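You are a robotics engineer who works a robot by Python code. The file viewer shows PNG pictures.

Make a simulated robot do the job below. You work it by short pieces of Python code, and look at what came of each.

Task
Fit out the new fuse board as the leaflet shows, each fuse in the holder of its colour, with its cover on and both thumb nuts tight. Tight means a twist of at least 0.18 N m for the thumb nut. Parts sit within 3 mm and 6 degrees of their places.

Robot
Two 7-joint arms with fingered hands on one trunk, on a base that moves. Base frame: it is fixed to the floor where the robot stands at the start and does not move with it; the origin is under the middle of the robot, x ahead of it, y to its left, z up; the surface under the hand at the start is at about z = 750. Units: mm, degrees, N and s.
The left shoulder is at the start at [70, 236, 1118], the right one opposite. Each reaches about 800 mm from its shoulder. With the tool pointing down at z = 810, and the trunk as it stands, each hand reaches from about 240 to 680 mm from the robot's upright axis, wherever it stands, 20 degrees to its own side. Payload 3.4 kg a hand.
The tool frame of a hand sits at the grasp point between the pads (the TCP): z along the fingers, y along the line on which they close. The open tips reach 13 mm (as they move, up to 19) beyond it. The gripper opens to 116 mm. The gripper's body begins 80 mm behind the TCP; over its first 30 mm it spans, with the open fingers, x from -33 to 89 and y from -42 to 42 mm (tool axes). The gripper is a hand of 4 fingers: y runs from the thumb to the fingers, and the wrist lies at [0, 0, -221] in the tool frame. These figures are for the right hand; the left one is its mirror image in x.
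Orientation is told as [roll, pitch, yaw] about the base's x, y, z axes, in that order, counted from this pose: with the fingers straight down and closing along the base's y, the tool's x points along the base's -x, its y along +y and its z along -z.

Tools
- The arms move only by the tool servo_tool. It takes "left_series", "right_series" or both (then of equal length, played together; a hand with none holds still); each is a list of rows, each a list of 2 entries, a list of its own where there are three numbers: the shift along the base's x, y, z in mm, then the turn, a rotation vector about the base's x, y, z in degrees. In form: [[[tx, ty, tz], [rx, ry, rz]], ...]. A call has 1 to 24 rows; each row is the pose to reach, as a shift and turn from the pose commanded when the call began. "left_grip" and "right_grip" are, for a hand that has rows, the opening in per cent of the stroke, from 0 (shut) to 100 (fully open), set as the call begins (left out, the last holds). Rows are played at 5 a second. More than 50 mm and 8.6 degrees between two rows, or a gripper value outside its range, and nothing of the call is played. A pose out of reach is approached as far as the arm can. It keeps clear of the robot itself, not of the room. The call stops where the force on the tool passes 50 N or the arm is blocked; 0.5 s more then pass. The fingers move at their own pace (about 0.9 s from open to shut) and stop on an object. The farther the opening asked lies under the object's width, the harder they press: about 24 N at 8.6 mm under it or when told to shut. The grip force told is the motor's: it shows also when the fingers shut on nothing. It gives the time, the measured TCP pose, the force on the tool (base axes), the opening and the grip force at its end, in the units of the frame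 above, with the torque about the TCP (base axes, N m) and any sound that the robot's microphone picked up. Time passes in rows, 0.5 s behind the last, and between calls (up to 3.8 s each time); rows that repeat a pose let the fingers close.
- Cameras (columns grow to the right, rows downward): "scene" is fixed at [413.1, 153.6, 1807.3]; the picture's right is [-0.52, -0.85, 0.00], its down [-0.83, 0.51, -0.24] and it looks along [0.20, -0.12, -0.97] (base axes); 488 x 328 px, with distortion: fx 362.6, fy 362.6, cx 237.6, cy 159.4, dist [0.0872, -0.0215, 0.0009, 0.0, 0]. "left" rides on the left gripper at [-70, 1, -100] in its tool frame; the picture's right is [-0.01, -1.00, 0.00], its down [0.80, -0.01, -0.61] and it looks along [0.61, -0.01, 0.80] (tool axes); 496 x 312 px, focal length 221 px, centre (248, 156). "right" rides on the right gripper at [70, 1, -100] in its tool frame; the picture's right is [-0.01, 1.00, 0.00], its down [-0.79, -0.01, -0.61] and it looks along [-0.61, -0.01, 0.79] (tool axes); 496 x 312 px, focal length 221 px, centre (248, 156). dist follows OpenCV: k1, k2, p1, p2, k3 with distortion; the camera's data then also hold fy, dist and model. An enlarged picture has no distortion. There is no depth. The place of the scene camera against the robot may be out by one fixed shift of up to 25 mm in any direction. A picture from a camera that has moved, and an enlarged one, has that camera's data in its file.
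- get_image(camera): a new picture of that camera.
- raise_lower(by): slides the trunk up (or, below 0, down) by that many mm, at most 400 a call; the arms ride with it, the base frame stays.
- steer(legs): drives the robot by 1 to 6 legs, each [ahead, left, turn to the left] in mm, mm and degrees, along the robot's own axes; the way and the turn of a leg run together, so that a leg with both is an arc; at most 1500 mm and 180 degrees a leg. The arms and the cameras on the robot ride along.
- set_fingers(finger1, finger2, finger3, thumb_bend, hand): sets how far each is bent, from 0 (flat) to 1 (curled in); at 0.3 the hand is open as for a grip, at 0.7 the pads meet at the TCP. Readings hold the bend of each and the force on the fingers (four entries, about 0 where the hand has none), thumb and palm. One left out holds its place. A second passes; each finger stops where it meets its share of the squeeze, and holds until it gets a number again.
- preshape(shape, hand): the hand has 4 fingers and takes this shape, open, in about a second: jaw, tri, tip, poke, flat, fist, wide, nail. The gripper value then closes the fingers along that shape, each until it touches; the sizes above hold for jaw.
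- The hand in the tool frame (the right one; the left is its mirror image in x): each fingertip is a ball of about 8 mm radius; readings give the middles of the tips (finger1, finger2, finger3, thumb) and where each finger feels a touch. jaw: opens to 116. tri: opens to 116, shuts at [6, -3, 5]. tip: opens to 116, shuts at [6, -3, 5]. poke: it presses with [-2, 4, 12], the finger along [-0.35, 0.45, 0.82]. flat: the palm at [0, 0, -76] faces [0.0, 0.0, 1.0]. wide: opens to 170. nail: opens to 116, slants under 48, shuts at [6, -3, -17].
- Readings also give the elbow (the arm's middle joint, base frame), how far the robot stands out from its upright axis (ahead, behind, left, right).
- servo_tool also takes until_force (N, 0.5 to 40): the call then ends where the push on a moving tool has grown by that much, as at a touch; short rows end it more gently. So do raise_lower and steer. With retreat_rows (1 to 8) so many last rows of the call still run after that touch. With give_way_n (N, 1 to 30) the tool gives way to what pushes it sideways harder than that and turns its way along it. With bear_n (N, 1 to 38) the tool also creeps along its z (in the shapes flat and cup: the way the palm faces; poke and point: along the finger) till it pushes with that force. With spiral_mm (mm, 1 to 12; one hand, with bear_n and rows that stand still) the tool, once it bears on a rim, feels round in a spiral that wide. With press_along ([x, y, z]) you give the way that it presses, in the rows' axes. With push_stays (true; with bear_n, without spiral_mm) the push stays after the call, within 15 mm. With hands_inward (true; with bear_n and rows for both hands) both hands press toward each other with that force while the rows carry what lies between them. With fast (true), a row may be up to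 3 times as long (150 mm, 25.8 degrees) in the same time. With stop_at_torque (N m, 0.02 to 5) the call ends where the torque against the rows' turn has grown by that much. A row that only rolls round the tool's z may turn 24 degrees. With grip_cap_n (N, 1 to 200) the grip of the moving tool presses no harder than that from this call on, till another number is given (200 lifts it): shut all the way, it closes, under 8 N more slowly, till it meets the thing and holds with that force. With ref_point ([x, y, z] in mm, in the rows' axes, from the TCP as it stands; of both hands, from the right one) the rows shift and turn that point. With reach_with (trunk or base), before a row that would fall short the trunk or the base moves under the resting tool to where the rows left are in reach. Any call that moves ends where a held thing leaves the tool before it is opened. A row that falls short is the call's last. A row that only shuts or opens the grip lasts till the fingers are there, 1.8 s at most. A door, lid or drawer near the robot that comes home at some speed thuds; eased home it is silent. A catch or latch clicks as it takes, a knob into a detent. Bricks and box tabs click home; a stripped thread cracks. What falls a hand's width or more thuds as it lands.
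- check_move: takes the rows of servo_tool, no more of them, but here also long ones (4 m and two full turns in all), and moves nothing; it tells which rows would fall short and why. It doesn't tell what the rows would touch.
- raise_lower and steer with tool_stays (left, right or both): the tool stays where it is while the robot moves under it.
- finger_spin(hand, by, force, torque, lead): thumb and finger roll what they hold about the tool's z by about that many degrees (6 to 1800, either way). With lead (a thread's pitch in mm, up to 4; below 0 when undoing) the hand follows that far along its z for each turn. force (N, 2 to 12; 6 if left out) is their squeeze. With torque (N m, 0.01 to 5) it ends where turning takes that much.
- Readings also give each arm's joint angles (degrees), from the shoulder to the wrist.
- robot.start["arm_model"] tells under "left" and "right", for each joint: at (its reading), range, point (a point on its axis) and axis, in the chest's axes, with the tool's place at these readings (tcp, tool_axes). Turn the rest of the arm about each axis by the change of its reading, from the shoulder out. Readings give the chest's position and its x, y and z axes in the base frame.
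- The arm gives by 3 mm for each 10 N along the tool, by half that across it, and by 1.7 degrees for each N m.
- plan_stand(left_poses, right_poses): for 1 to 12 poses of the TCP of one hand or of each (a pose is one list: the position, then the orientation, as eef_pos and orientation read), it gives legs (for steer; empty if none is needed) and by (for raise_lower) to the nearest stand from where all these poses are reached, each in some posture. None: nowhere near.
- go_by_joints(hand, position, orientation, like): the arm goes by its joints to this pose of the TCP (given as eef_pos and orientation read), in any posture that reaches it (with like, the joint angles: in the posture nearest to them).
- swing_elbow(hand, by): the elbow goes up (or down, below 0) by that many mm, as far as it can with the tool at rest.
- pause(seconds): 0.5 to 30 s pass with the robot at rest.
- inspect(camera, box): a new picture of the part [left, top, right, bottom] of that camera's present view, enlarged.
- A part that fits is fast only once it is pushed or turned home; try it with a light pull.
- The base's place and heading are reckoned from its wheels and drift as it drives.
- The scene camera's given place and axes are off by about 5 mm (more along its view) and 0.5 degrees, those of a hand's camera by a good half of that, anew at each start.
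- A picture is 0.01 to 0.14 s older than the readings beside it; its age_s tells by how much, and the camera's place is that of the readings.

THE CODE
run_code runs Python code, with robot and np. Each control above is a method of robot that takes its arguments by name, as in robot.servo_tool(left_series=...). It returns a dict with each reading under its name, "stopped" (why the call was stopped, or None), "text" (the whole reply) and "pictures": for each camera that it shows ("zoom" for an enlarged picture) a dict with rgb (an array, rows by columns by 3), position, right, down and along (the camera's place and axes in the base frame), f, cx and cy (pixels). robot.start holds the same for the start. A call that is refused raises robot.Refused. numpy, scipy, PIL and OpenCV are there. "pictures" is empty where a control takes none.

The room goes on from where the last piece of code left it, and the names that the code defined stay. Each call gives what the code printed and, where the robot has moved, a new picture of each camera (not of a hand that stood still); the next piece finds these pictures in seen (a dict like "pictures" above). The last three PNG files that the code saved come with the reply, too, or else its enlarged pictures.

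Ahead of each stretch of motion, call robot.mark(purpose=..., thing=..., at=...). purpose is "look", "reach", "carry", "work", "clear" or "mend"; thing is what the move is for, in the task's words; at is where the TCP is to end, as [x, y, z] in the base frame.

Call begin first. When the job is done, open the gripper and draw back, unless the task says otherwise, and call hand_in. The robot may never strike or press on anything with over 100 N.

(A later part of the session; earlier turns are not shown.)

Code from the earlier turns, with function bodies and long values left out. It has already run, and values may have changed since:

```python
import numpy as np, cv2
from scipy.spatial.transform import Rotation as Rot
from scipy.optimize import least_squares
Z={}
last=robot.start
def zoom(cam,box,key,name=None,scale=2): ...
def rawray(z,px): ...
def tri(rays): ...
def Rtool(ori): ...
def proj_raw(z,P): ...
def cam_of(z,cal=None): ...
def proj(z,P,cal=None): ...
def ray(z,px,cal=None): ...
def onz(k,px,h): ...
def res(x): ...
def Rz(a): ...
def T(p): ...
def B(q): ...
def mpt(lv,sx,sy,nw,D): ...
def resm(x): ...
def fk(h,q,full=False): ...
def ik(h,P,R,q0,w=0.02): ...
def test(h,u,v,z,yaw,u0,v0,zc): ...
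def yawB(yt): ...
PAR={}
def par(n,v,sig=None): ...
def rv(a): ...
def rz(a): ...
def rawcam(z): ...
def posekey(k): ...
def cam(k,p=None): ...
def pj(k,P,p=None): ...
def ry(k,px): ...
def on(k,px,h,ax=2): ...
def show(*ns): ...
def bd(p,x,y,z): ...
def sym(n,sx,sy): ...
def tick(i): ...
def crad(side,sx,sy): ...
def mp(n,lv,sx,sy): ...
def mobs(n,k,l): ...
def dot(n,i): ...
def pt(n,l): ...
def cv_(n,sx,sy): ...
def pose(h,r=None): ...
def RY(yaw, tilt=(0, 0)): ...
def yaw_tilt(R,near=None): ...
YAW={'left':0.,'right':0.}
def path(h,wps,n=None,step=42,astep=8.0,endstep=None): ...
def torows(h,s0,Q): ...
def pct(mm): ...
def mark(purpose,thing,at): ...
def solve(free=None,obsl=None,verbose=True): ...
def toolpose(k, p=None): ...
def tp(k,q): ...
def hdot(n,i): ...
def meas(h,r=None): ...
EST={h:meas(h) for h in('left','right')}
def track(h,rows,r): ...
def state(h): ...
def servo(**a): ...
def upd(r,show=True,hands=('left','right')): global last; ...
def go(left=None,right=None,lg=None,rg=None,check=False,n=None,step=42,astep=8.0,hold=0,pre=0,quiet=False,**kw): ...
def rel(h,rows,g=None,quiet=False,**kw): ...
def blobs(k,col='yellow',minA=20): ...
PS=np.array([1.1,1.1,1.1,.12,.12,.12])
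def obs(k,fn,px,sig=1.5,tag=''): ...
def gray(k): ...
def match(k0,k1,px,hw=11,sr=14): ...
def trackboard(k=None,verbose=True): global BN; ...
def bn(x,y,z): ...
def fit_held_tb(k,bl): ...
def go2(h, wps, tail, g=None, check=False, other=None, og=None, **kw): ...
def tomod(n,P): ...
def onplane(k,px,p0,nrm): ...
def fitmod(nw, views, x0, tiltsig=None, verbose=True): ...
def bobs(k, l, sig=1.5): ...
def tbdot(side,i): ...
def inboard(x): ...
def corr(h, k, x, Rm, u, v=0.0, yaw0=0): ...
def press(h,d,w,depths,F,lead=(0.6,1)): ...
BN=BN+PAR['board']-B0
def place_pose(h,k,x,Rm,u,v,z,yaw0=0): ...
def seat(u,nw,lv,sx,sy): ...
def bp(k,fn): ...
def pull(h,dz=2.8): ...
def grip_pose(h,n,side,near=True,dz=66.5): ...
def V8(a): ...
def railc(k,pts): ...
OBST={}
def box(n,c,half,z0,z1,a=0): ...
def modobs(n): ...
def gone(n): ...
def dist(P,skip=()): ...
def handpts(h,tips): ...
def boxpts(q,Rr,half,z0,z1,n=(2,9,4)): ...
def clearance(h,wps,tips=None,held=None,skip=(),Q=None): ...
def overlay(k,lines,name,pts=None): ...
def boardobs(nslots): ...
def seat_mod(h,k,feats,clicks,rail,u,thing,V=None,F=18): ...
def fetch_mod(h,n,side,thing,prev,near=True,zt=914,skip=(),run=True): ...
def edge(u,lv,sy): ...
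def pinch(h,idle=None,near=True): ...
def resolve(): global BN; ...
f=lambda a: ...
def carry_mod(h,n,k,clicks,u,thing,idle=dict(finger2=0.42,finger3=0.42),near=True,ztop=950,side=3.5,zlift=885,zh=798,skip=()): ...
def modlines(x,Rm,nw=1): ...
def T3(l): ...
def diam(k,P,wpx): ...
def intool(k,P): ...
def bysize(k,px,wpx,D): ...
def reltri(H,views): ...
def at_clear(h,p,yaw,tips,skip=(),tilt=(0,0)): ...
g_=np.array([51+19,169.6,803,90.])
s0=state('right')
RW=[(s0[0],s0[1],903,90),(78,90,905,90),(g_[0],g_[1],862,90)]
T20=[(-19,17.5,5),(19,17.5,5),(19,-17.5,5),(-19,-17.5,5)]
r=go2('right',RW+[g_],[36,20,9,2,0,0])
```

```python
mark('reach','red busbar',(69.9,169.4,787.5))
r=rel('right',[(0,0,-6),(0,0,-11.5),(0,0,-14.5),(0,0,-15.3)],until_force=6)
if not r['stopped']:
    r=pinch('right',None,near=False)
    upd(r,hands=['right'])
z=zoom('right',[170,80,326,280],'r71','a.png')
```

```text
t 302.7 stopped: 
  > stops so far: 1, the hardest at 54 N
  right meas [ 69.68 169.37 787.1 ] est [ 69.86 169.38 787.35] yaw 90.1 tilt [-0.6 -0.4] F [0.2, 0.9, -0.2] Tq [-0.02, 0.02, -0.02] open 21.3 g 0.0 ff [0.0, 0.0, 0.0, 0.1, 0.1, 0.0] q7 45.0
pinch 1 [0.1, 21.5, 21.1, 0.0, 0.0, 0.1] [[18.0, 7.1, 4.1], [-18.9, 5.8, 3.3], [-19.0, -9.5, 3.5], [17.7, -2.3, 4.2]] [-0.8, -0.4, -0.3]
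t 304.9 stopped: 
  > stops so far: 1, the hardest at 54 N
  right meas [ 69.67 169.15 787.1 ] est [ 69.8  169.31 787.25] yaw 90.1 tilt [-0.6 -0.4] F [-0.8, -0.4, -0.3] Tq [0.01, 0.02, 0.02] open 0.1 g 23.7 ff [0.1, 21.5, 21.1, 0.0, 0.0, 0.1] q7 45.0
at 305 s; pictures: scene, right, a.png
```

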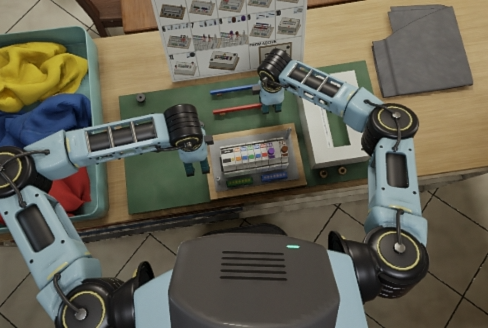

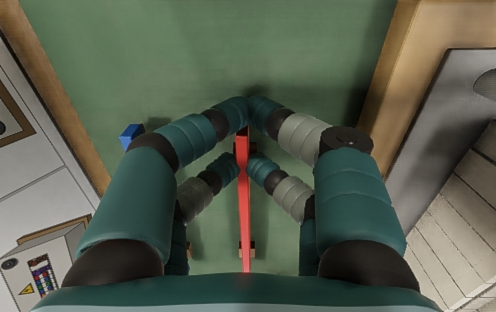

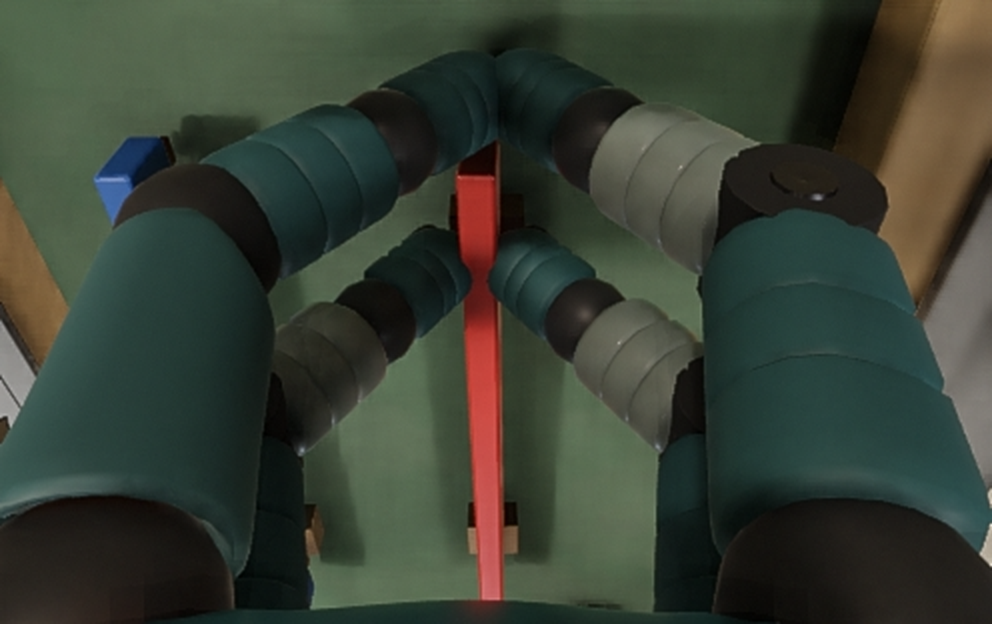

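```python
z=zoom('right',[212,115,276,195],'r72','a.png')
z=zoom('left',[340,90,460,210],'l72','b.png')
```

```text
at 305 s; pictures: a.png, b.png
```

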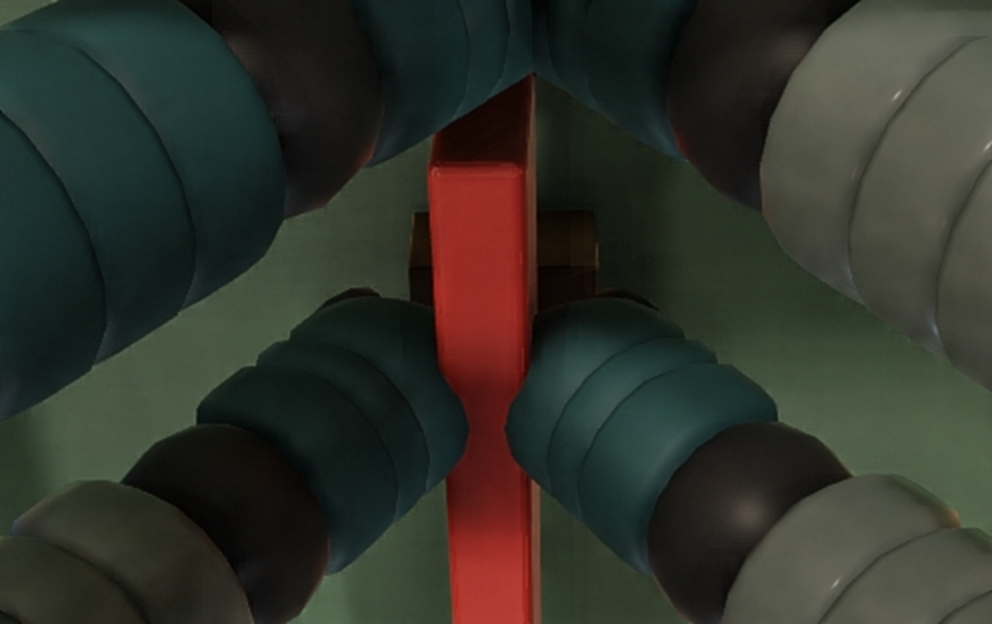

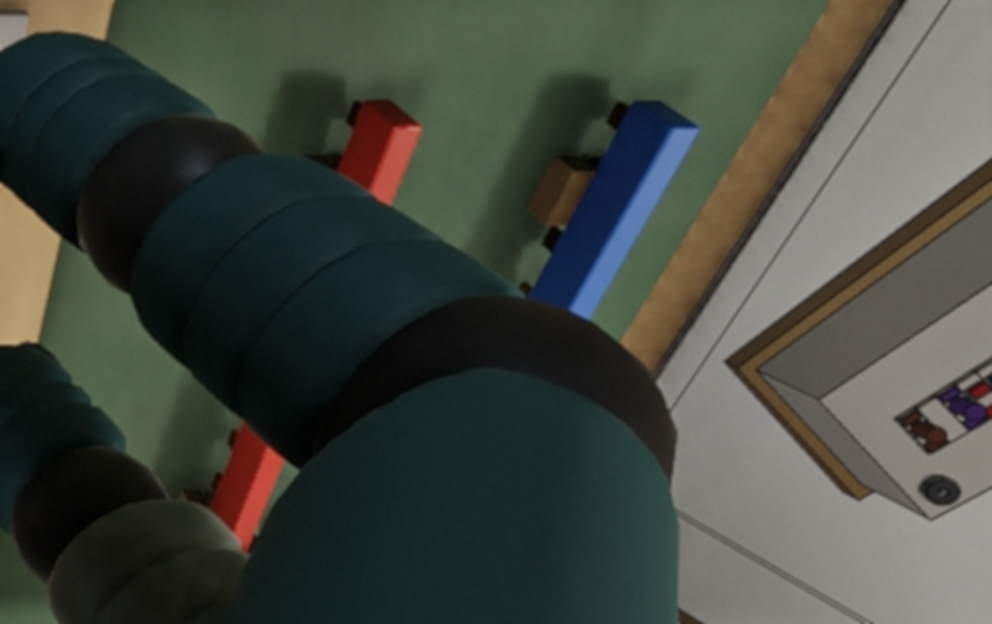

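```python
mark('carry','red busbar',(78,-30,882))
r=rel('right',[(0,0,3),(0,0,9),(0,0,18),(0,0,30),(0,0,42)],until_force=10)
print(r['right_fingertips'])
z=zoom('right',[190,110,306,280],'r73','a.png')
z=zoom('left',[320,90,470,250],'l73','b.png')
```

```text
t 307.2 stopped: 
  > stops so far: 1, the hardest at 54 N
  right meas [ 71.52 167.88 829.3 ] est [ 70.32 168.88 829.26] yaw 90.0 tilt [-0.3 -0.4] F [-0.2, 0.1, -0.7] Tq [-0.02, -0.01, -0.04] open 0.1 g 23.9 ff [0.0, 21.3, 21.4, 0.0, 0.1, 0.1] q7 46.8
[[18.0, 7.1, 4.1], [-18.9, 5.8, 3.3], [-19.0, -9.5, 3.5], [17.7, -2.3, 4.2]]
at 307 s; pictures: scene, right, a.png, b.png
```

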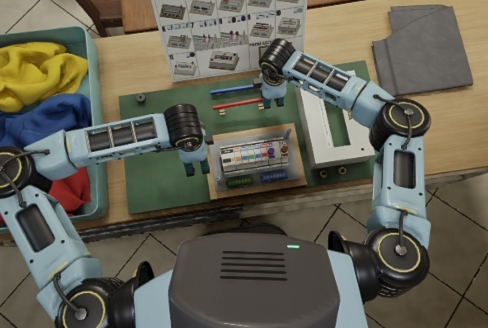

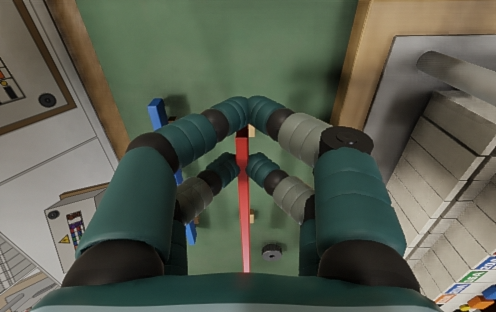

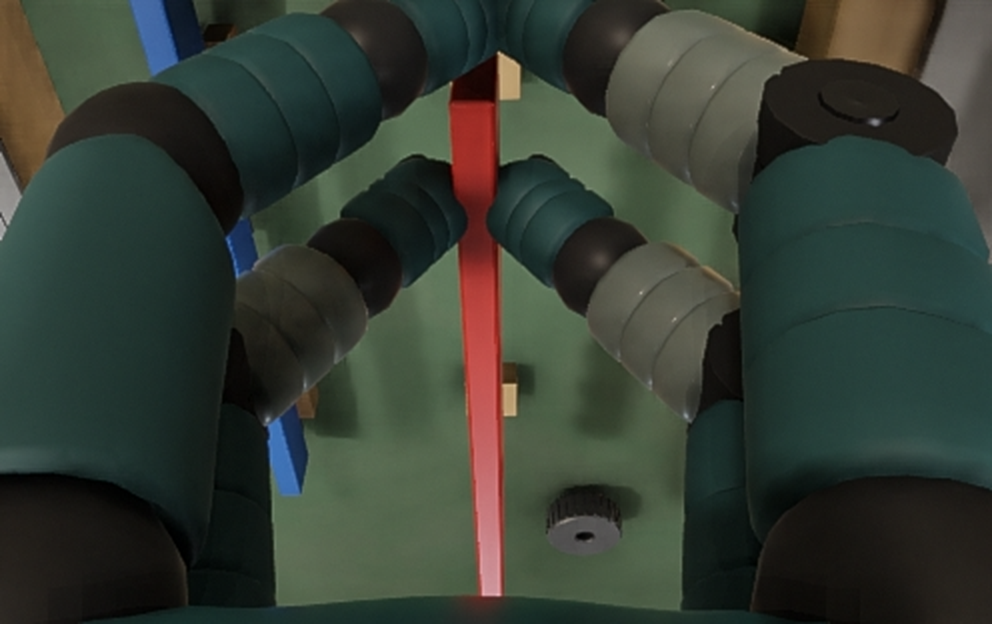

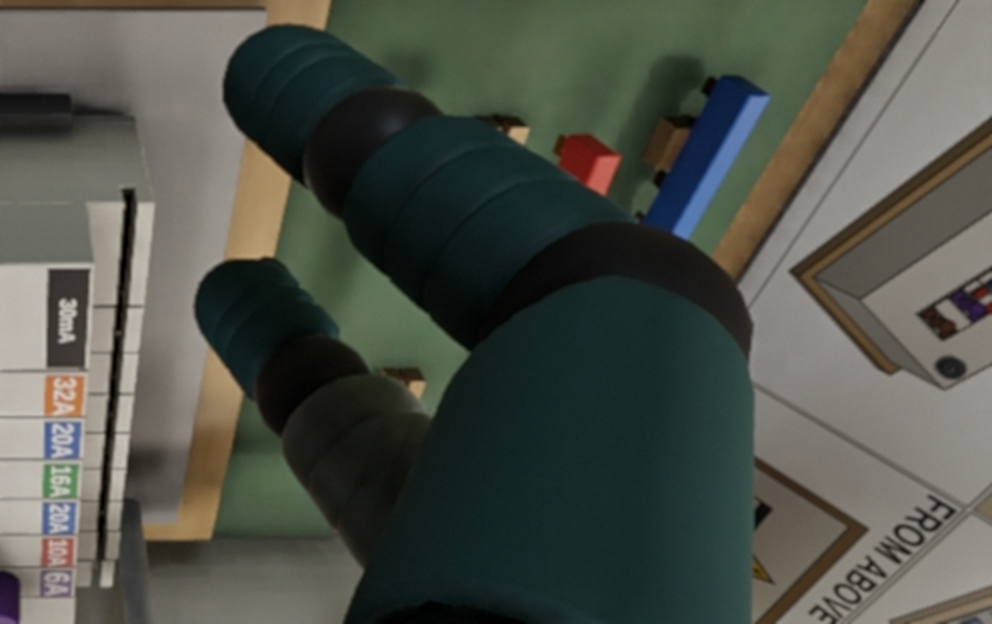

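```python
print(on('l72',(409,126),169.6,1),on('l73',(609,156),169.6,1),on('l73',(609,156),171,1))
z=zoom('scene',[200,85,290,125],'s73','a.png')
z=zoom('left',[395,115,455,155],'l74','b.png')
z=zoom('right',[212,115,276,195],'r74','c.png')
print(intool('r72',on('r72',(476,166),785.5)))
```

```text
[-98.75 169.6  783.25] [-96.97 169.6  817.32] [-95.92 171.   815.54]
[ 5.19 -1.94  0.26]
at 307 s; pictures: a.png, b.png, c.png
```

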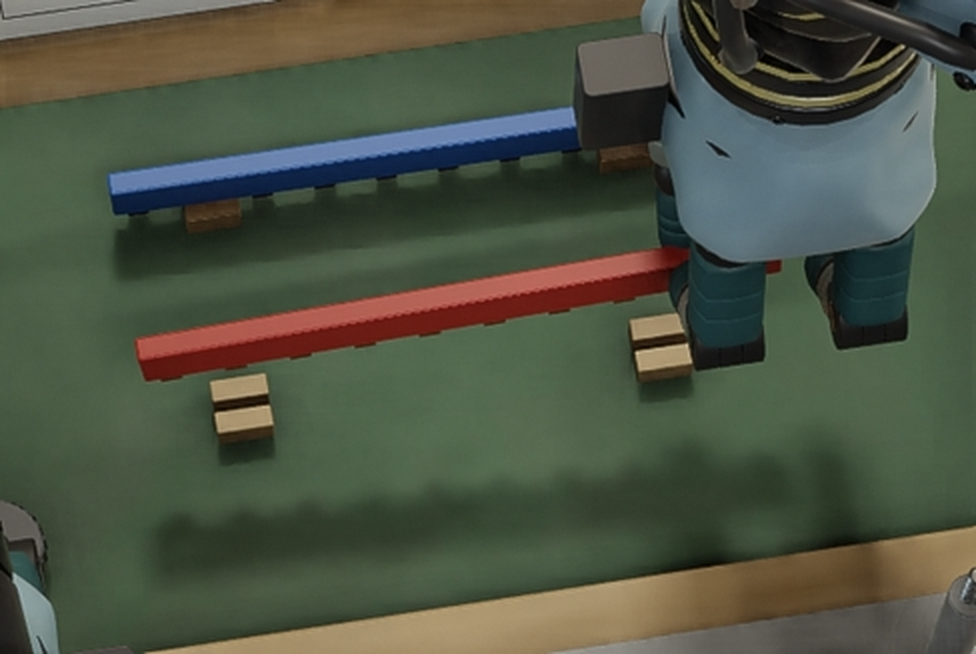

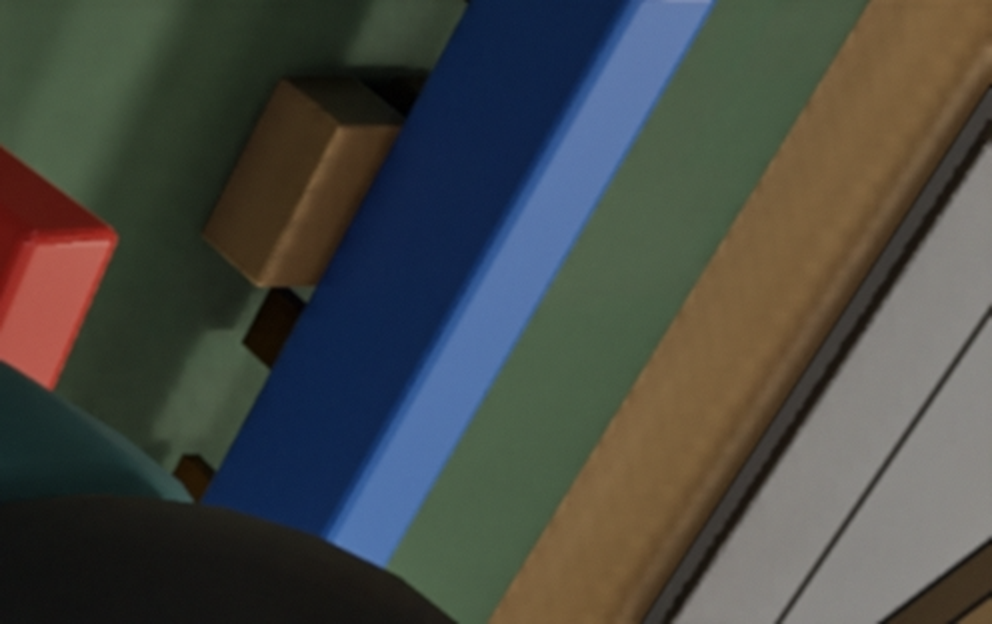

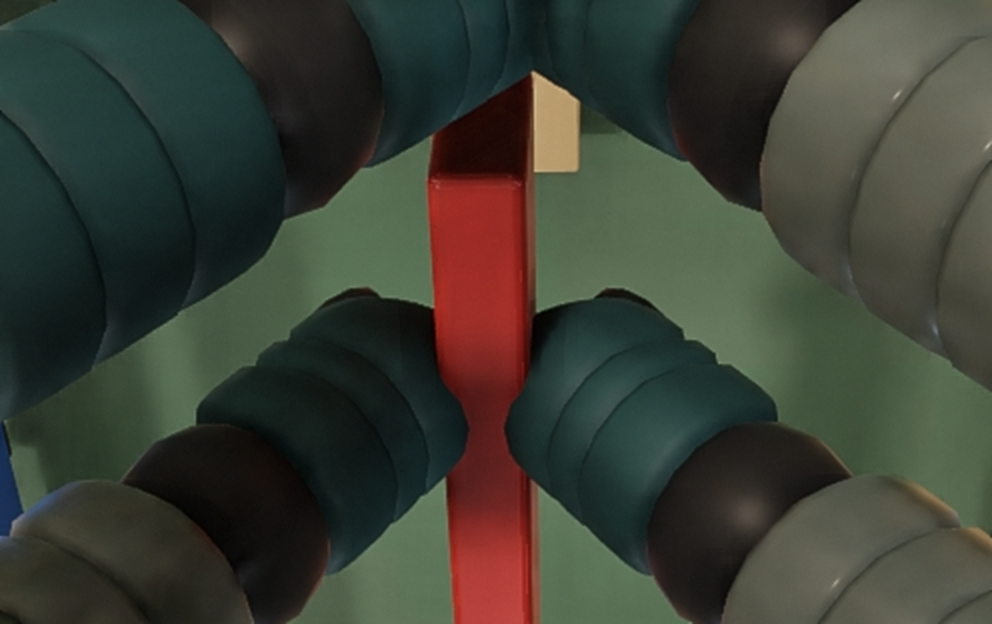

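```python
print(pj('l74',on('l73',(619,157),173,1)))
z=zoom('left',[380,110,420,150],'l75','a.png')
z=zoom('right',[228,230,268,280],'r75','b.png')
print(last['clock'], Z['l73'].get('age_s'),Z['l75'].get('age_s'))
print(PAR.keys())
```

```text
[[111.46 238.02]]
307.2 0.027 0.027
dict_keys(['cam_scene', 'cam_left', 'cam_right', 'drive', 'board', 'plate', 'wood', 'post', 'rail', 'pitch', 'crad', 'pose_right_359.6_-171.4_1158.7', 'pose_left_778.7_233.7_1171.2', 'pose_right_569.1_-75.2_1158.8', 'md', 'mat', 'g16', 'h6', 'r10', 'b20a', 'rcd', 'h2', 'o32', 'blank', 'b20b', 'tb', 'gtb', 'btb', 'capP', 'capB', 'fuseP', 'fuseB', 'nut2', 'cov', 'covd', 'covw', 'covh', 'pose_left_979.6_175.1_933.7', 'pose_right_544.5_-322.4_1099.6', 'gtb_h', 'pose_left_975.8_173.3_881.4', 'hb', 'pose_left_605.9_139.8_922.2', 'pose_right_544.4_-322.6_1099.7', 'pose_left_808.5_188.3_922.7', 'pose_left_855.7_201.0_961.5', 'pose_left_669.0_137.0_965.9', 'pose_right_545.8_-322.4_1100.5', 'pose_left_670.3_142.0_950.8', 'pose_right_751.9_-219.8_959.7', 'pose_left_865.5_181.6_960.9', 'pose_right_607.2_-2.0_962.7', 'pose_left_596.5_-13.9_973.1', 'pose_left_602.0_-5.4_966.0', 'pose_left_597.1_-35.5_963.1', 'pose_left_589.6_-51.8_963.1', 'pose_left_584.5_-70.7_964.8', 'pose_right_333.9_-245.1_1002.4', 'pose_right_333.7_-245.2_1002.3', 'pose_right_333.2_-243.2_927.3', 'pose_right_564.6_-120.2_961.3', 'pose_right_553.8_-136.8_961.1', 'pose_right_387.1_-163.2_993.2', 'pose_left_561.2_-119.6_966.2', 'pose_left_561.6_-114.7_960.9', 'pose_left_569.3_-120.4_1011.8', 'pose_right_735.2_-202.2_894.2'])
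at 307 s; pictures: a.png, b.png
```

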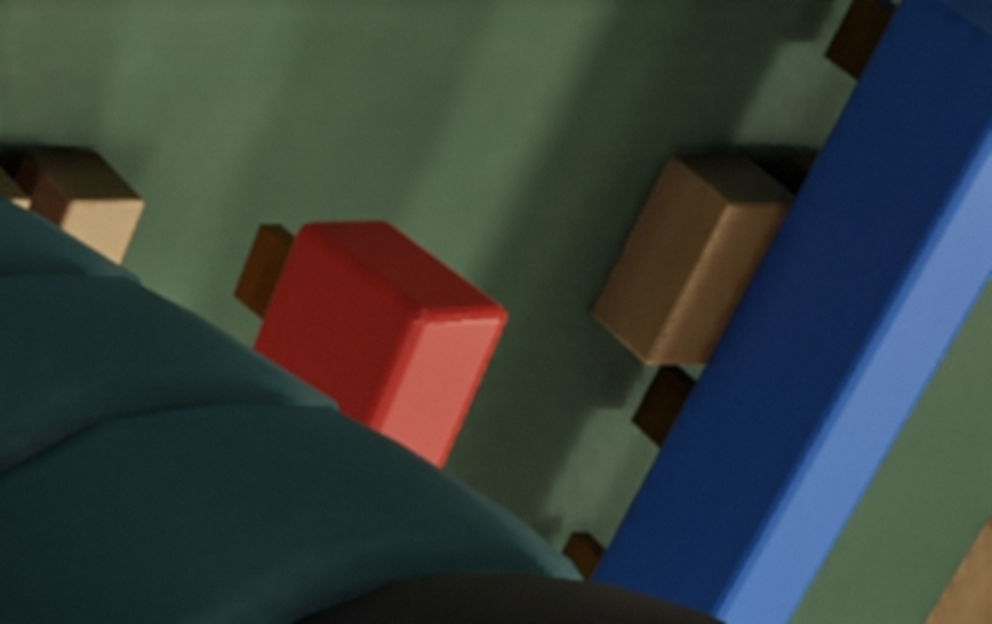

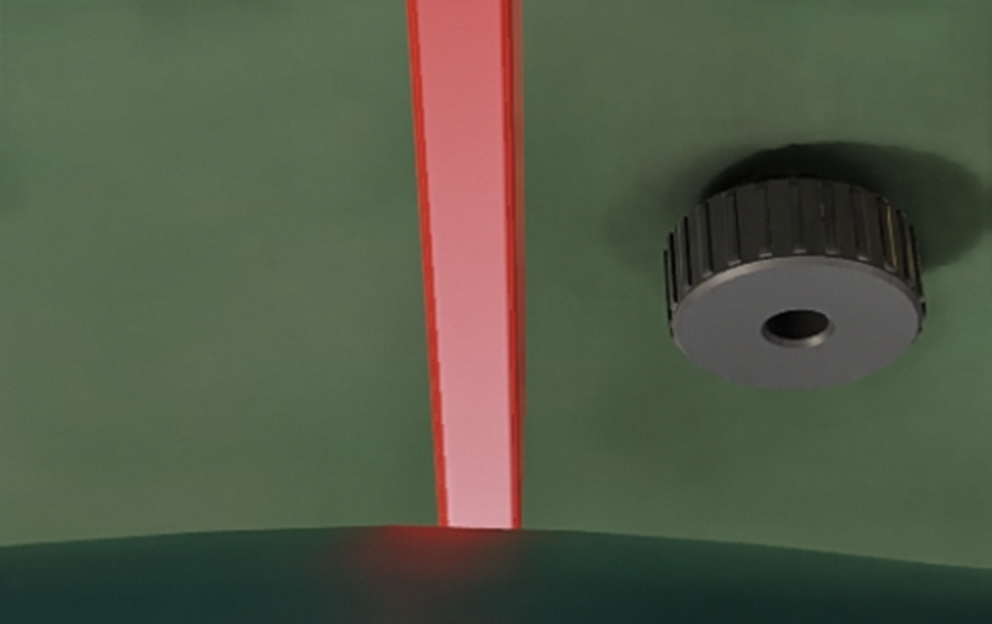

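```python
BL,BW,BH,TT=176.,6.5,14.,8.
def barpt(x,a,b,c):
    # x=(u,v,z,rx,ry,rz) pose of the bar's top middle; a in[-1,1] along, b in [-1,1] across, c mm under the top
    return x[:3]+rv(x[3:])@np.array([a*BL/2,b*BW/2,-c])
def fitbar(x0,pts,lines=(),prior=None,sh=()):
    # pts: (k,(a,b,c),px,sig); lines: (k,(b,c),px,sig) point on a long edge; sh: pictures with a free image shift
    def f(y):
        x=y[:6];R_=[];S={k:y[6+2*i:8+2*i] for i,(k,s_) in enumerate(sh)}
        for k,abc,px,sg in pts:R_+=list((pj(k,barpt(x,*abc))[0]+S.get(k,0)-px)/sg)
        for k,bc,px,sg in lines:
            p=pj(k,np.array([barpt(x,-1,*bc),barpt(x,1,*bc)]))+S.get(k,0);d=p[1]-p[0];d/=np.linalg.norm(d);e=np.array(px)-p[0]
            R_.append((d[0]*e[1]-d[1]*e[0])/sg)
        for i,(k,s_) in enumerate(sh):R_+=list(S[k]/s_)
        if prior is not None:R_+=list(prior(x))
        return np.array(R_)
    s_=least_squares(f,np.r_[x0,np.zeros(2*len(sh))]);C=np.linalg.pinv(s_.jac.T@s_.jac)
    print('bar',s_.x.round(2),'+-',np.sqrt(np.diag(C))[:6].round(2));print(' res',s_.fun.round(1));return s_.x[:6]
x=fitbar(np.array([-12,170,822,0,-3,0.]),
 [('l75',(-1,-1,0),(416,315),3),('l75',(-1,1,0),(508,314),3),('l75',(-1,-1,14),(301,224),3),('l75',(-1,1,14),(387,221),3),
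  ('r74',(1,1,0),(428,178),2),('r74',(1,-1,0),(525,178),2),
  ('s73',(-1,1,0),(136,340),2),('s73',(-1,-1,0),(139,358),2),('s73',(-1,-1,14),(146,381),2),('s73',(1,-1,14),(780,271),2)],
 [('r75',(1,0),(438,520),2),('r75',(1,0),(406,5),2),('r74',(1,0),(450,615),2),('r74',(-1,14),(534,130),2),('r74',(-1,14),(539,615),2),('r75',(-1,14),(522,5),2),('r75',(-1,14),(526,380),2)],
 sh=[('l75',15),('s73',4)])
o,R=toolpose('r74');print(o,Rot.from_matrix(R@RY(90).T).as_rotvec(degrees=True))
print('in tool: ends',R.T@(barpt(x,-1,0,0)-o),R.T@(barpt(x,1,0,0)-o),'rot',Rot.from_matrix(RY(90)@R.T@rv(x[3:])).as_rotvec(degrees=True))
```

```text
bar [-10.11 170.88 824.81  -3.34  -3.83   0.05 -30.7   -0.05  -2.25   1.18] +- [0.56 0.08 0.75 0.43 0.36 0.06]
 res [ 0.9 -0.5  0.3 -0.8 -0.4  0.5 -0.4  0.9 -0.5 -0.5 -1.   0.5 -0.5 -1.  -0.4  0.9 -0.1  0.1  1.3 -0.1 -0.4 -0.6 -2.  -0.1 -0.3  0.6  0.6 -2.  -0.  -0.6  0.3]
[ 70.89 169.26 826.85] [-0.3  -0.37 -0.14]
in tool: ends [-168.85   -0.99    6.81] [ 6.83 -1.87 -3.8 ] rot [-3.03 -3.46  0.2 ]
at 307 s; pictures: none, as the robot has not moved
```

```python
def barheld(pl,pr):
    L=[]
    for t in np.linspace(0,1,16):
        p=np.array(pl)*(1-t)+np.array(pr)*t
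        L+=[(p[0],p[1],p[2]+4,3.3),(p[0],p[1],p[2]+11,3.3),(p[0],p[1],p[2]+20.5,1.5)]
    return np.array(L)
held=barheld((-168.85,-1,24),(6.83,-1.87,-4))
wps=[(72,150,885,90,0,0),(76,85,922,90,1,0),(78.5,-5,924,90.2,2.5,-1),(78.5,-31.4,915,90.2,3,-2)]
c=clearance('right',wps,held=held,skip=('redbar',))
go(right=wps,check=True)
if c>4:
    r=go(right=wps)
    print(r['right_fingertips'])
    z=zoom('left',[170,110,290,280],'l76','a.png')
    z=zoom('right',[190,110,306,280],'r76','b.png')
    z=zoom('scene',[200,120,312,200],'s76','c.png')
```

```text
clear: [(np.float64(1.9), 'B_lev', [78.0, -19.0, 920.0, 90.0]), (np.float64(4.4), 'B_nose2', [78.0, -25.0, 918.0, 90.0]), (np.float64(14.8), 'st_r-73', [70.0, 169.0, 831.0, 90.0]), (np.float64(36.0), 'B_post1', [77.0, 58.0, 923.0, 90.0])]
8 rows; ['every row is in reach']
at 307 s; pictures: scene
```

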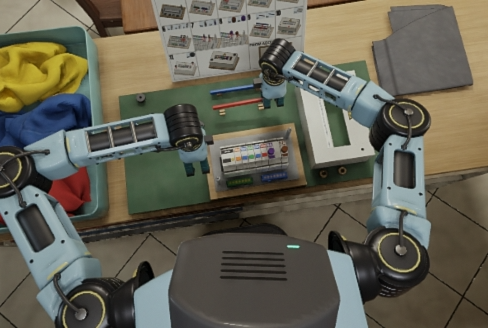

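```python
wps=[(72,150,888,90,0,0),(76,85,927,90,1,0),(78.5,-8,928,90.2,2.5,0),(78.5,-31.4,919,90.2,3,0)]
c=clearance('right',wps,held=held,skip=('redbar',))
if c>4:
    r=go(right=wps)
    print(r['right_fingertips'])
    z=zoom('left',[170,110,290,280],'l76','a.png')
    z=zoom('right',[190,110,306,280],'r76','b.png')
    z=zoom('scene',[200,120,312,200],'s76','c.png')
```

```text
clear: [(np.float64(9.9), 'B_lev', [78.0, -22.0, 924.0, 90.0]), (np.float64(14.9), 'st_r-73', [70.0, 169.0, 831.0, 90.0]), (np.float64(18.9), 'B_nose2', [78.0, 23.0, 928.0, 90.0]), (np.float64(40.3), 'B_post1', [77.0, 62.0, 927.0, 90.0])]
t 309.3 stopped: 
  > stops so far: 1, the hardest at 54 N
  right meas [ 80.  -31.5 919.5] est [ 78.95 -31.43 919.15] yaw 90.1 tilt [ 3.2 -0.1] F [-1.4, -0.1, -0.1] Tq [-0.04, 0.02, 0.0] open 0.1 g 24.3 ff [0.0, 21.3, 21.3, 0.0, 0.1, 0.1] q7 79.3
[[18.0, 7.1, 4.1], [-18.9, 5.8, 3.3], [-19.0, -9.5, 3.5], [17.7, -2.3, 4.2]]
at 309 s; pictures: scene, right, a.png, b.png, c.png
```

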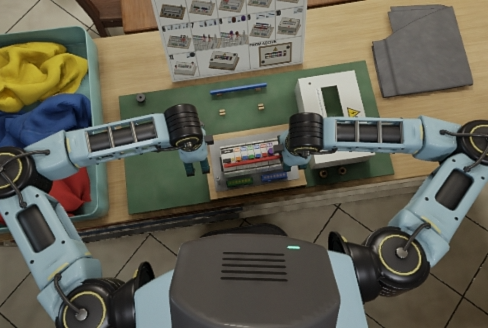

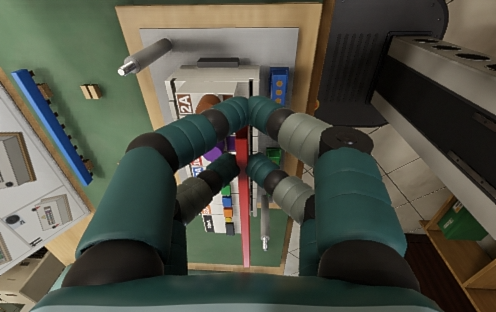

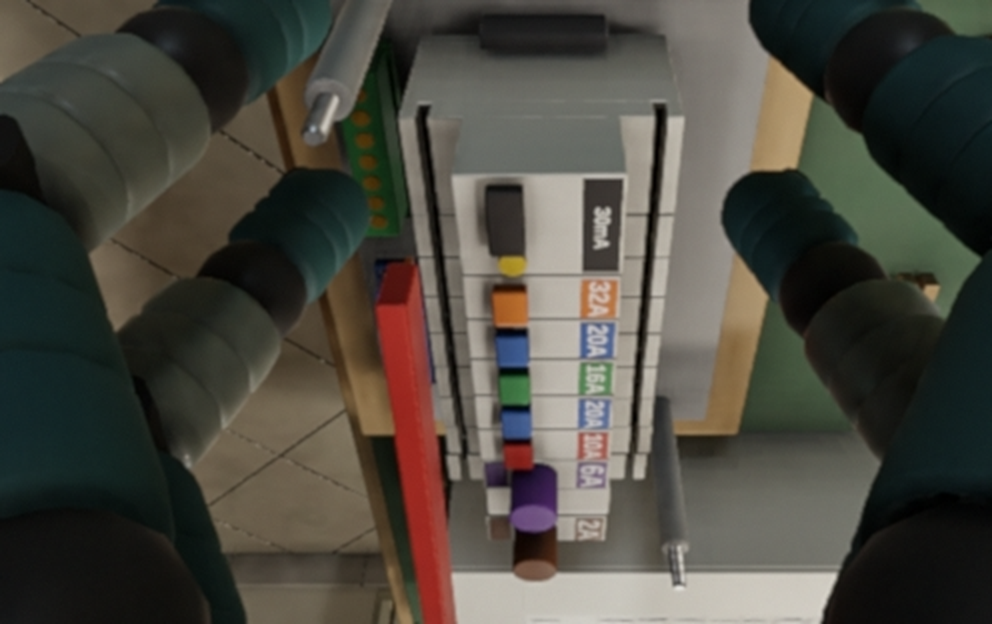

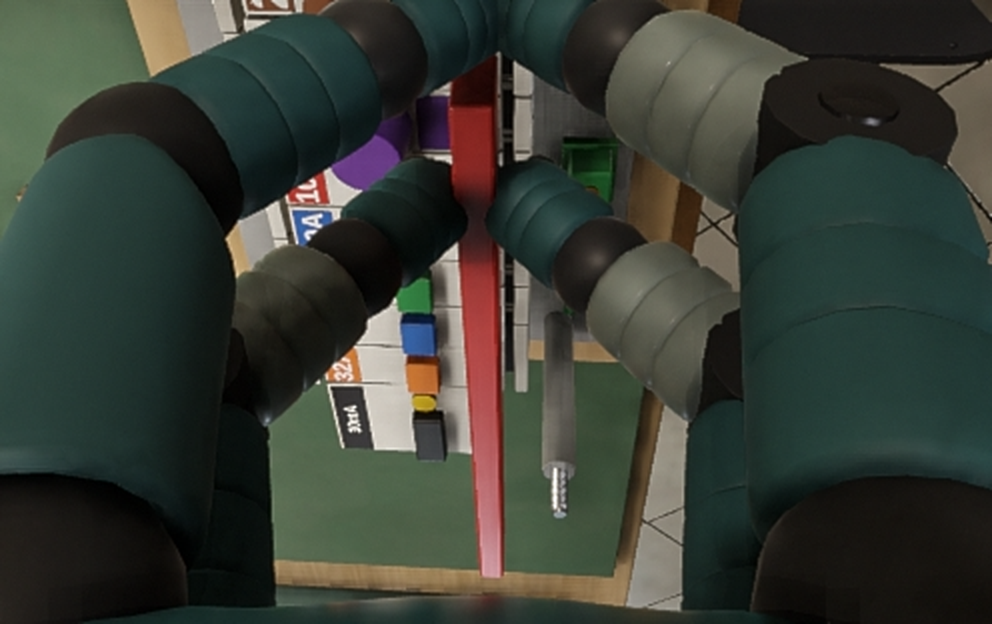

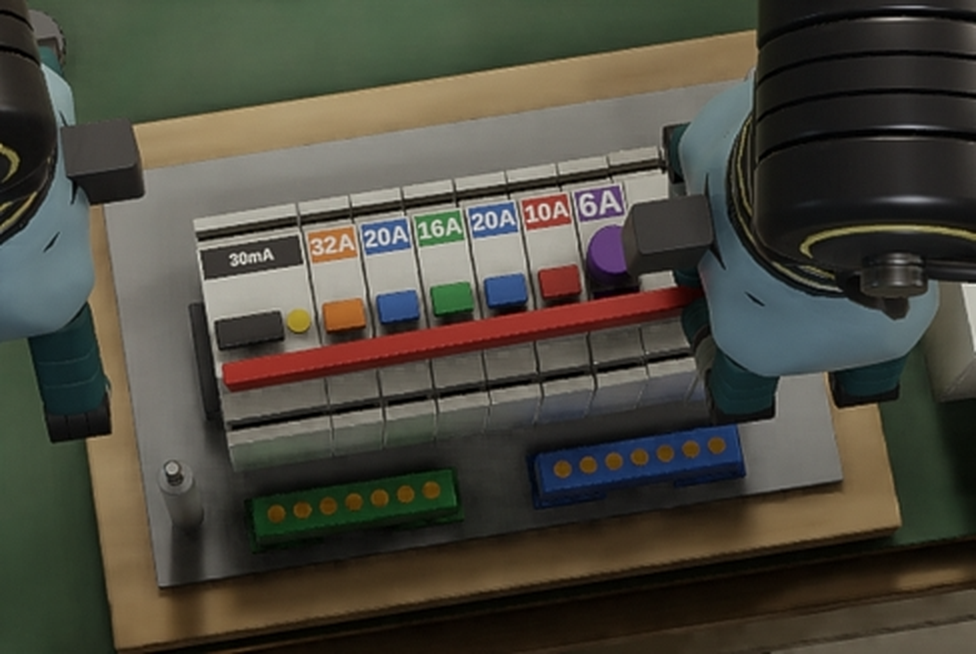

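```python
z=zoom('left',[195,130,275,210],'l77','a.png')
z=zoom('right',[218,200,278,275],'r77','b.png')
z=zoom('right',[212,115,276,195],'r78','c.png')
print(PAR['md'],BN)
```

```text
[17.06 44.52 79.62 47.88 73.84] [-3.64  3.12  0.34]
at 309 s; pictures: a.png, b.png, c.png
```

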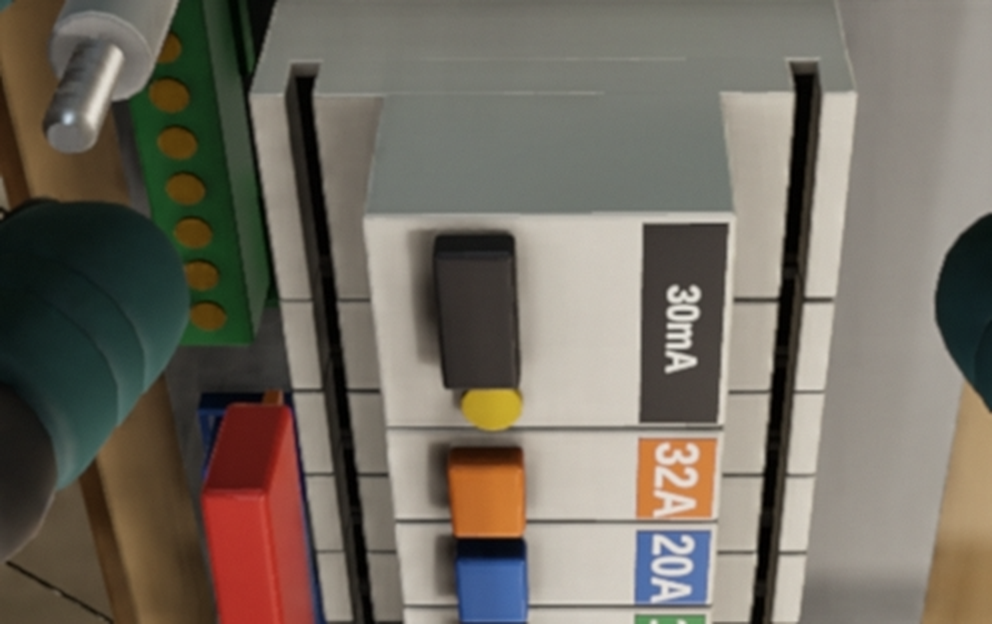

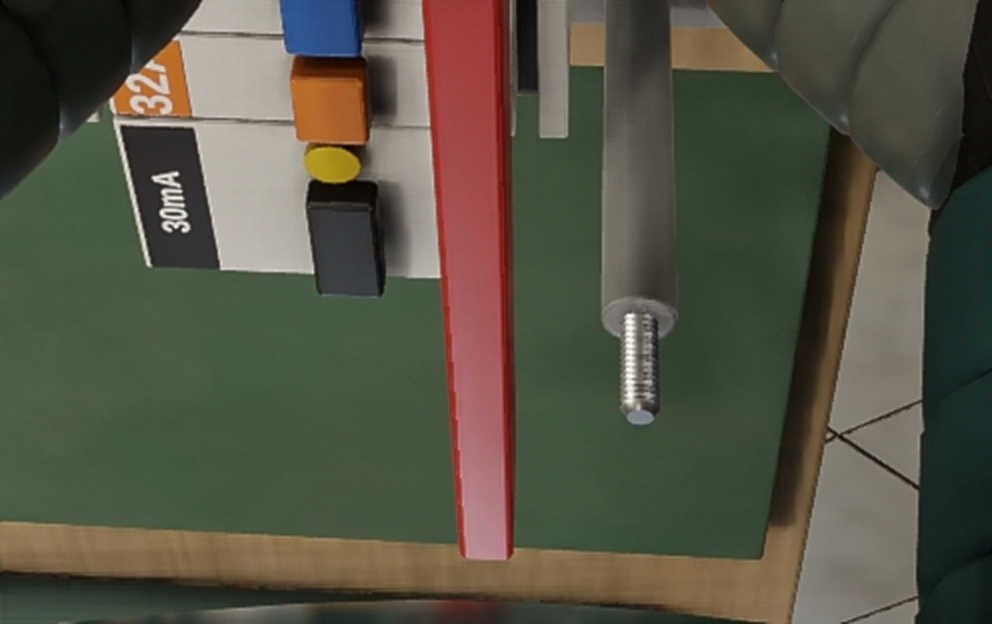

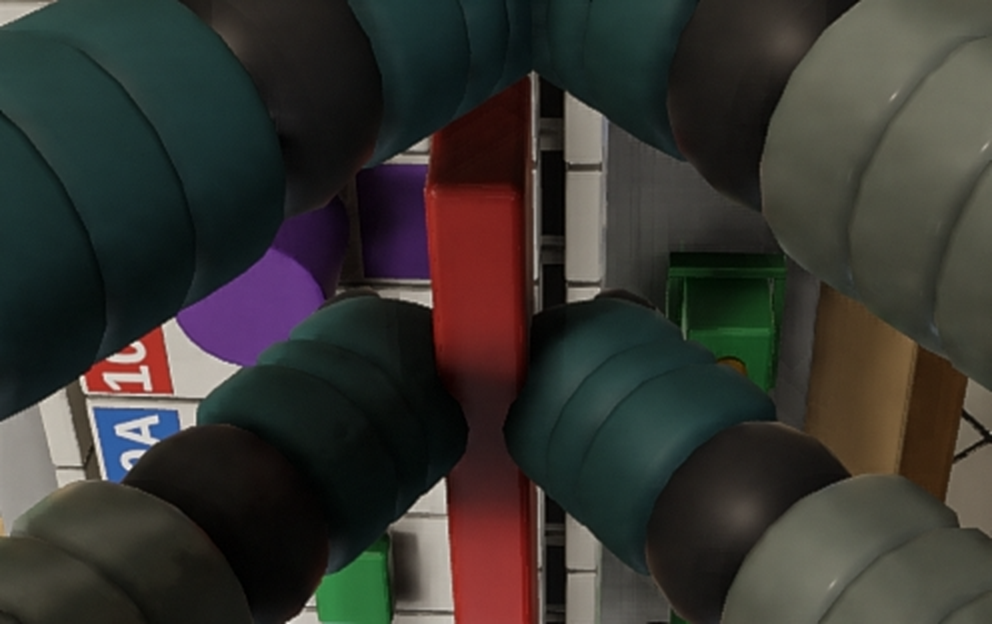

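```python
UL=-89.53
for u in (54,36,18,0,-18,-36):print(u,pj('r78',edge(u,'s',-1)({**PAR,'board':BN})),pj('l77',edge(u-54,'s',-1)({**PAR,'board':BN})),pj('l77',edge(u-54,'s',1)({**PAR,'board':BN})))
print(pj('r77',edge(UL,'s',-1)({**PAR,'board':BN})),pj('r77',edge(UL,'n',1)({**PAR,'board':BN})),pj('r77',sym('post',-1,-1)({**PAR,'board':BN})))
print([pj('l77',edge(UL,a,b)({**PAR,'board':BN})) for a in 'sn' for b in(-1,1)])
print(posekey('l77'),posekey('l76'),posekey('l75'),posekey('r77'),posekey('r78'))
```

```text
54 [[603.67  36.46]] [[328.6  546.64]] [[816.6  547.79]]
36 [[601.87 164.67]] [[318.08 469.55]] [[825.85 470.78]]
18 [[600.24 280.5 ]] [[306.67 385.95]] [[835.88 387.28]]
0 [[598.76 385.66]] [[294.26 294.97]] [[846.8  296.42]]
-18 [[597.41 481.56]] [[280.7 195.6]] [[858.72 197.17]]
-36 [[596.18 569.37]] [[265.83  86.63]] [[871.79  88.34]]
[[566.24 137.24]] [[146.68 264.05]] [[640.58 409.3 ]]
[array([[266.24,  89.6 ]]), array([[871.43,  91.32]]), array([[379.96, 211.04]]), array([[752.05, 212.04]])]
pose_left_700.1_206.4_1027.8 pose_left_700.1_206.4_1027.8 pose_left_700.1_206.7_1027.8 pose_right_517.2_-117.8_1018.4 pose_right_517.2_-117.8_1018.4
at 309 s; pictures: none, as the robot has not moved
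```

```python
def pfit(ks,l):
    # refine the pose of pictures ks (same hand pose) on board features l=[(k,fn,px,sig)]
    pk=posekey(ks[0])
    if pk not in PAR: par(pk,np.zeros(6),PS)
    def f(x):
        p=dict(PAR);p[pk]=x;p['board']=BN
        return np.concatenate([(pj(k,fn(p),p)[0]-np.array(px))/sg for k,fn,px,sg in l]+[x/np.array([1.5,1.5,1.5,.25,.25,.25])])
    s_=least_squares(f,PAR[pk]);PAR[pk]=s_.x;print(pk,s_.x.round(2),'res',s_.fun[:-6].round(1))
def bf(u,v,z): return lambda p:bd(p,u,v,z)
LF=[('l77',edge(UL,'s',-1),(251,94),1.5),('l77',edge(UL,'s',1),(856,92),1.5),('l77',edge(UL,'n',-1),(364,214),1.5),('l77',edge(UL,'n',1),(735,213),1.5),
 ('l77',edge(-54,'s',-1),(279,299),2),('l77',edge(-54,'s',1),(834,300),2),('l77',edge(-36,'s',-1),(292,390),2),('l77',edge(-36,'s',1),(823,392),2),('l77',edge(-18,'s',1),(814,475),2),('l77',edge(0,'s',1),(806,552),2),
 ('l76',edge(89.53,'s',-1),(449,479),1.5),('l76',edge(89.53,'s',1),(644,479),1.5),('l76',edge(89.53,'n',1),(605,540),1.5)]
pfit(['l77'],LF)
pfit(['r77'],[('r77',edge(UL,'s',-1),(568,137),1.5),('r77',edge(UL,'n',1),(148,266),1.5),('r78',edge(36,'s',-1),(604,167),2),('r78',edge(18,'s',-1),(603,284),2),('r78',edge(-36,'s',-1),(599,571),2)])
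def inb(P): return rz(-BN[2])@(np.array(P)-[BN[0],BN[1],0])
zs=836.9
print('slot l',[inb(on('l77',p,zs)).round(2) for p in [(286,94),(314,94),(311,299),(338,299),(334,474),(360,474),(790,92),(821,92)]])
print('slot r',[inb(on('r77',p,zs)).round(2) for p in [(539,137),(515,137)]],[inb(on('r78',p,zs)).round(2) for p in [(565,167),(537,167),(565,284),(567,571),(543,571)]])
x=fitbar(np.array([-2,-30,910,0,-6,0.]),
 [('l77',(-1,-1,0),(204,490),1.5),('l77',(-1,1,0),(266,490),1.5),('l77',(-1,-1,14),(228,404),1.5),('l77',(-1,1,14),(290,404),1.5),
  ('r78',(1,1,0),(425,185),2),('r78',(1,-1,0),(524,185),2),('r77',(-1,1,0),(461,559),1.5),('r77',(-1,-1,0),(513,559),1.5),
  ('s76',(-1,1,0),(222,364),2),('s76',(-1,-1,14),(227,392),2)],
 [('r77',(1,0),(423,5),1.5),('r78',(1,0),(453,615),2),('r78',(-1,14),(531,130),2),('r78',(-1,14),(533,615),2),('r77',(-1,14),(515,300),2),('l76',(-1,0),(422,620),1.5),('l76',(1,14),(456,620),1.5)],
 sh=[('s76',4)])
o,R=toolpose('r77');print(o,Rot.from_matrix(R@RY(90).T).as_rotvec(degrees=True))
print('in tool: ends',R.T@(barpt(x,-1,0,0)-o),R.T@(barpt(x,1,0,0)-o),'rot',Rot.from_matrix(RY(90)@R.T@rv(x[3:])).as_rotvec(degrees=True))
print('board: left tooth tip',inb(barpt(x,-1,0,22)),'right',inb(barpt(x,1,0,22)),'tooth seen',inb(on('l77',(273,393),barpt(x,-.95,0,22)[2])))
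```

```text
pose_left_700.1_206.4_1027.8 [ 0.74  1.59  0.07  0.17  0.26 -0.06] res [-0.5 -0.6  0.3  0.8 -0.5 -0.   0.7  0.6  0.4  0.1 -0.3 -0.4  0.5  0.3  0.1 -0.8 -0.1 -0.3 -0.4 -0.2  1.   0.1 -0.3 -0.  -0.8 -0. ]
pose_right_517.2_-117.8_1018.4 [ 0.49  0.47 -0.38 -0.04  0.08  0.02] res [-0.1  0.9  0.4 -0.4  0.1  0.1 -0.2 -0.6 -0.5 -0. ]
slot l [array([-89.41, -35.13, 836.9 ]), array([-89.41, -31.45, 836.9 ]), array([-54.06, -35.32, 836.9 ]), array([-54.06, -31.44, 836.9 ]), array([-18.15, -35.25, 836.9 ]), array([-18.15, -31.19, 836.9 ]), array([-89.75,  31.06, 836.9 ]), array([-89.75,  35.13, 836.9 ])]
slot r [array([-89.44, -35.21, 836.9 ]), array([-89.68, -31.38, 836.9 ])] [array([ 35.92, -34.89, 836.9 ]), array([ 35.84, -31.37, 836.9 ]), array([ 17.67, -34.87, 836.9 ]), array([-36.19, -35.13, 836.9 ]), array([-36.36, -31.5 , 836.9 ])]
bar [ -2.67 -28.47 913.18   1.06  -5.32   0.04  -0.78   1.14] +- [0.1  0.06 0.1  0.38 0.08 0.04]
 res [-1.4  0.1  0.2  0.8  0.8 -0.7 -0.4 -0.   0.6 -0.2 -1.5  0.5 -0.  -0.8 -1.2  0.4 -0.9 -0.1  1.  -0.  -0.2 -1.2  0.6 -2.2  1.4  0.7  0.2 -0.2  0.3]
[ 79.29 -30.32 918.34] [ 3.29  0.09 -0.09]
in tool: ends [-169.57   -0.83   13.66] [ 5.65 -2.02 -2.9 ] rot [-2.22 -5.41  0.28]
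board: left tooth tip [-84.79 -30.66 883.11] right [ 90.45 -31.72 899.44] tooth seen [-79.89 -31.06 883.52]
at 309 s; pictures: none, as the robot has not moved
```

```python
def handfor(x,o,R,creep,pitch,corner,roll=0.,dyaw=0.,H=np.array([-19,-1.85,3.4])):
    # hand pose that puts the bar (now at x, hand at o,R) with its left bottom corner at `corner` (board frame)
    Rb=rv(x[3:]);Hw=o+R@H;Rc=Rb@rv([0,-creep,0])@Rb.T
    c0=Hw+Rc@(barpt(x,-1,0,14)-Hw);Rb2=Rc@Rb
    Rt=rz(BN[2]+dyaw)@rv([0,pitch,0])@rv([roll,0,0]);D=Rt@Rb2.T
    o2=bn(*corner)+D@(o-c0);R2=D@R
    return o2,R2,D
def cmd(h,o,R,o2,R2):
    # the same shift and turn, applied to the commanded state
    p,Re=EST[h];y,t=yaw_tilt(R2@R.T@Re,YAW[h]);return np.r_[p+o2-o,y,t]
o2,R2,D=handfor(x,o,R,1.4,-8.6,(-87.5,-33.3,837+12),dyaw=0.05)
print(o2,yaw_tilt(R2,90),'ball',inb(o2+R2@np.array([-19,-9.5,3.4])))
w=cmd('right',o,R,o2,R2);print(w,state('right'))
Rb=rv(x[3:])
held=barheld((-169.5,-.8,17.5),(5.6,-2,-3.4))
c=clearance('right',[w],held=held)
```

```text
[ 75.61 -31.46 885.42] (np.float64(90.24109556148773), array([ 2.24, -1.78])) ball [ 60.18 -25.38 881.8 ]
[ 75.27 -32.57 886.23  90.49   2.02  -1.89] [ 78.95 -31.43 919.15  90.16   3.06  -0.03]
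clear: [(np.float64(4.2), 'B_mods', [75.0, -33.0, 886.0, 90.0]), (np.float64(8.2), 'B_nose2', [76.0, -32.0, 895.0, 90.0]), (np.float64(8.4), 'fuseP', [76.0, -32.0, 890.0, 90.0]), (np.float64(13.4), 'B_lev', [78.0, -32.0, 913.0, 90.0])]
at 309 s; pictures: none, as the robot has not moved
```

```python
r=go2('right',[list(w)],(9,3,0),until_force=None) if False else go2('right',[list(w)],(9,3,0))
print(r['right_fingertips'])
z=zoom('left',[195,130,275,210],'l79','a.png')
z=zoom('right',[218,200,278,275],'r79','b.png')
z=zoom('right',[212,115,276,195],'r80','c.png')
z=zoom('left',[170,110,290,280],'l80')
z=zoom('scene',[200,120,312,200],'s79')
```

```text
t 310.4 stopped: 
  > stops so far: 1, the hardest at 54 N
  right meas [ 74.14 -31.3  886.4 ] est [ 74.93 -32.19 886.28] yaw 90.4 tilt [ 2.11 -1.79] F [-0.1, 0.5, -0.7] Tq [-0.02, -0.01, 0.02] open 0.1 g 24.2 ff [0.0, 21.4, 21.5, 0.1, 0.0, 0.1] q7 80.3
[[18.0, 7.1, 4.1], [-18.9, 5.8, 3.3], [-19.0, -9.5, 3.5], [17.7, -2.3, 4.2]]
at 310 s; pictures: scene, right, a.png, b.png, c.png
```

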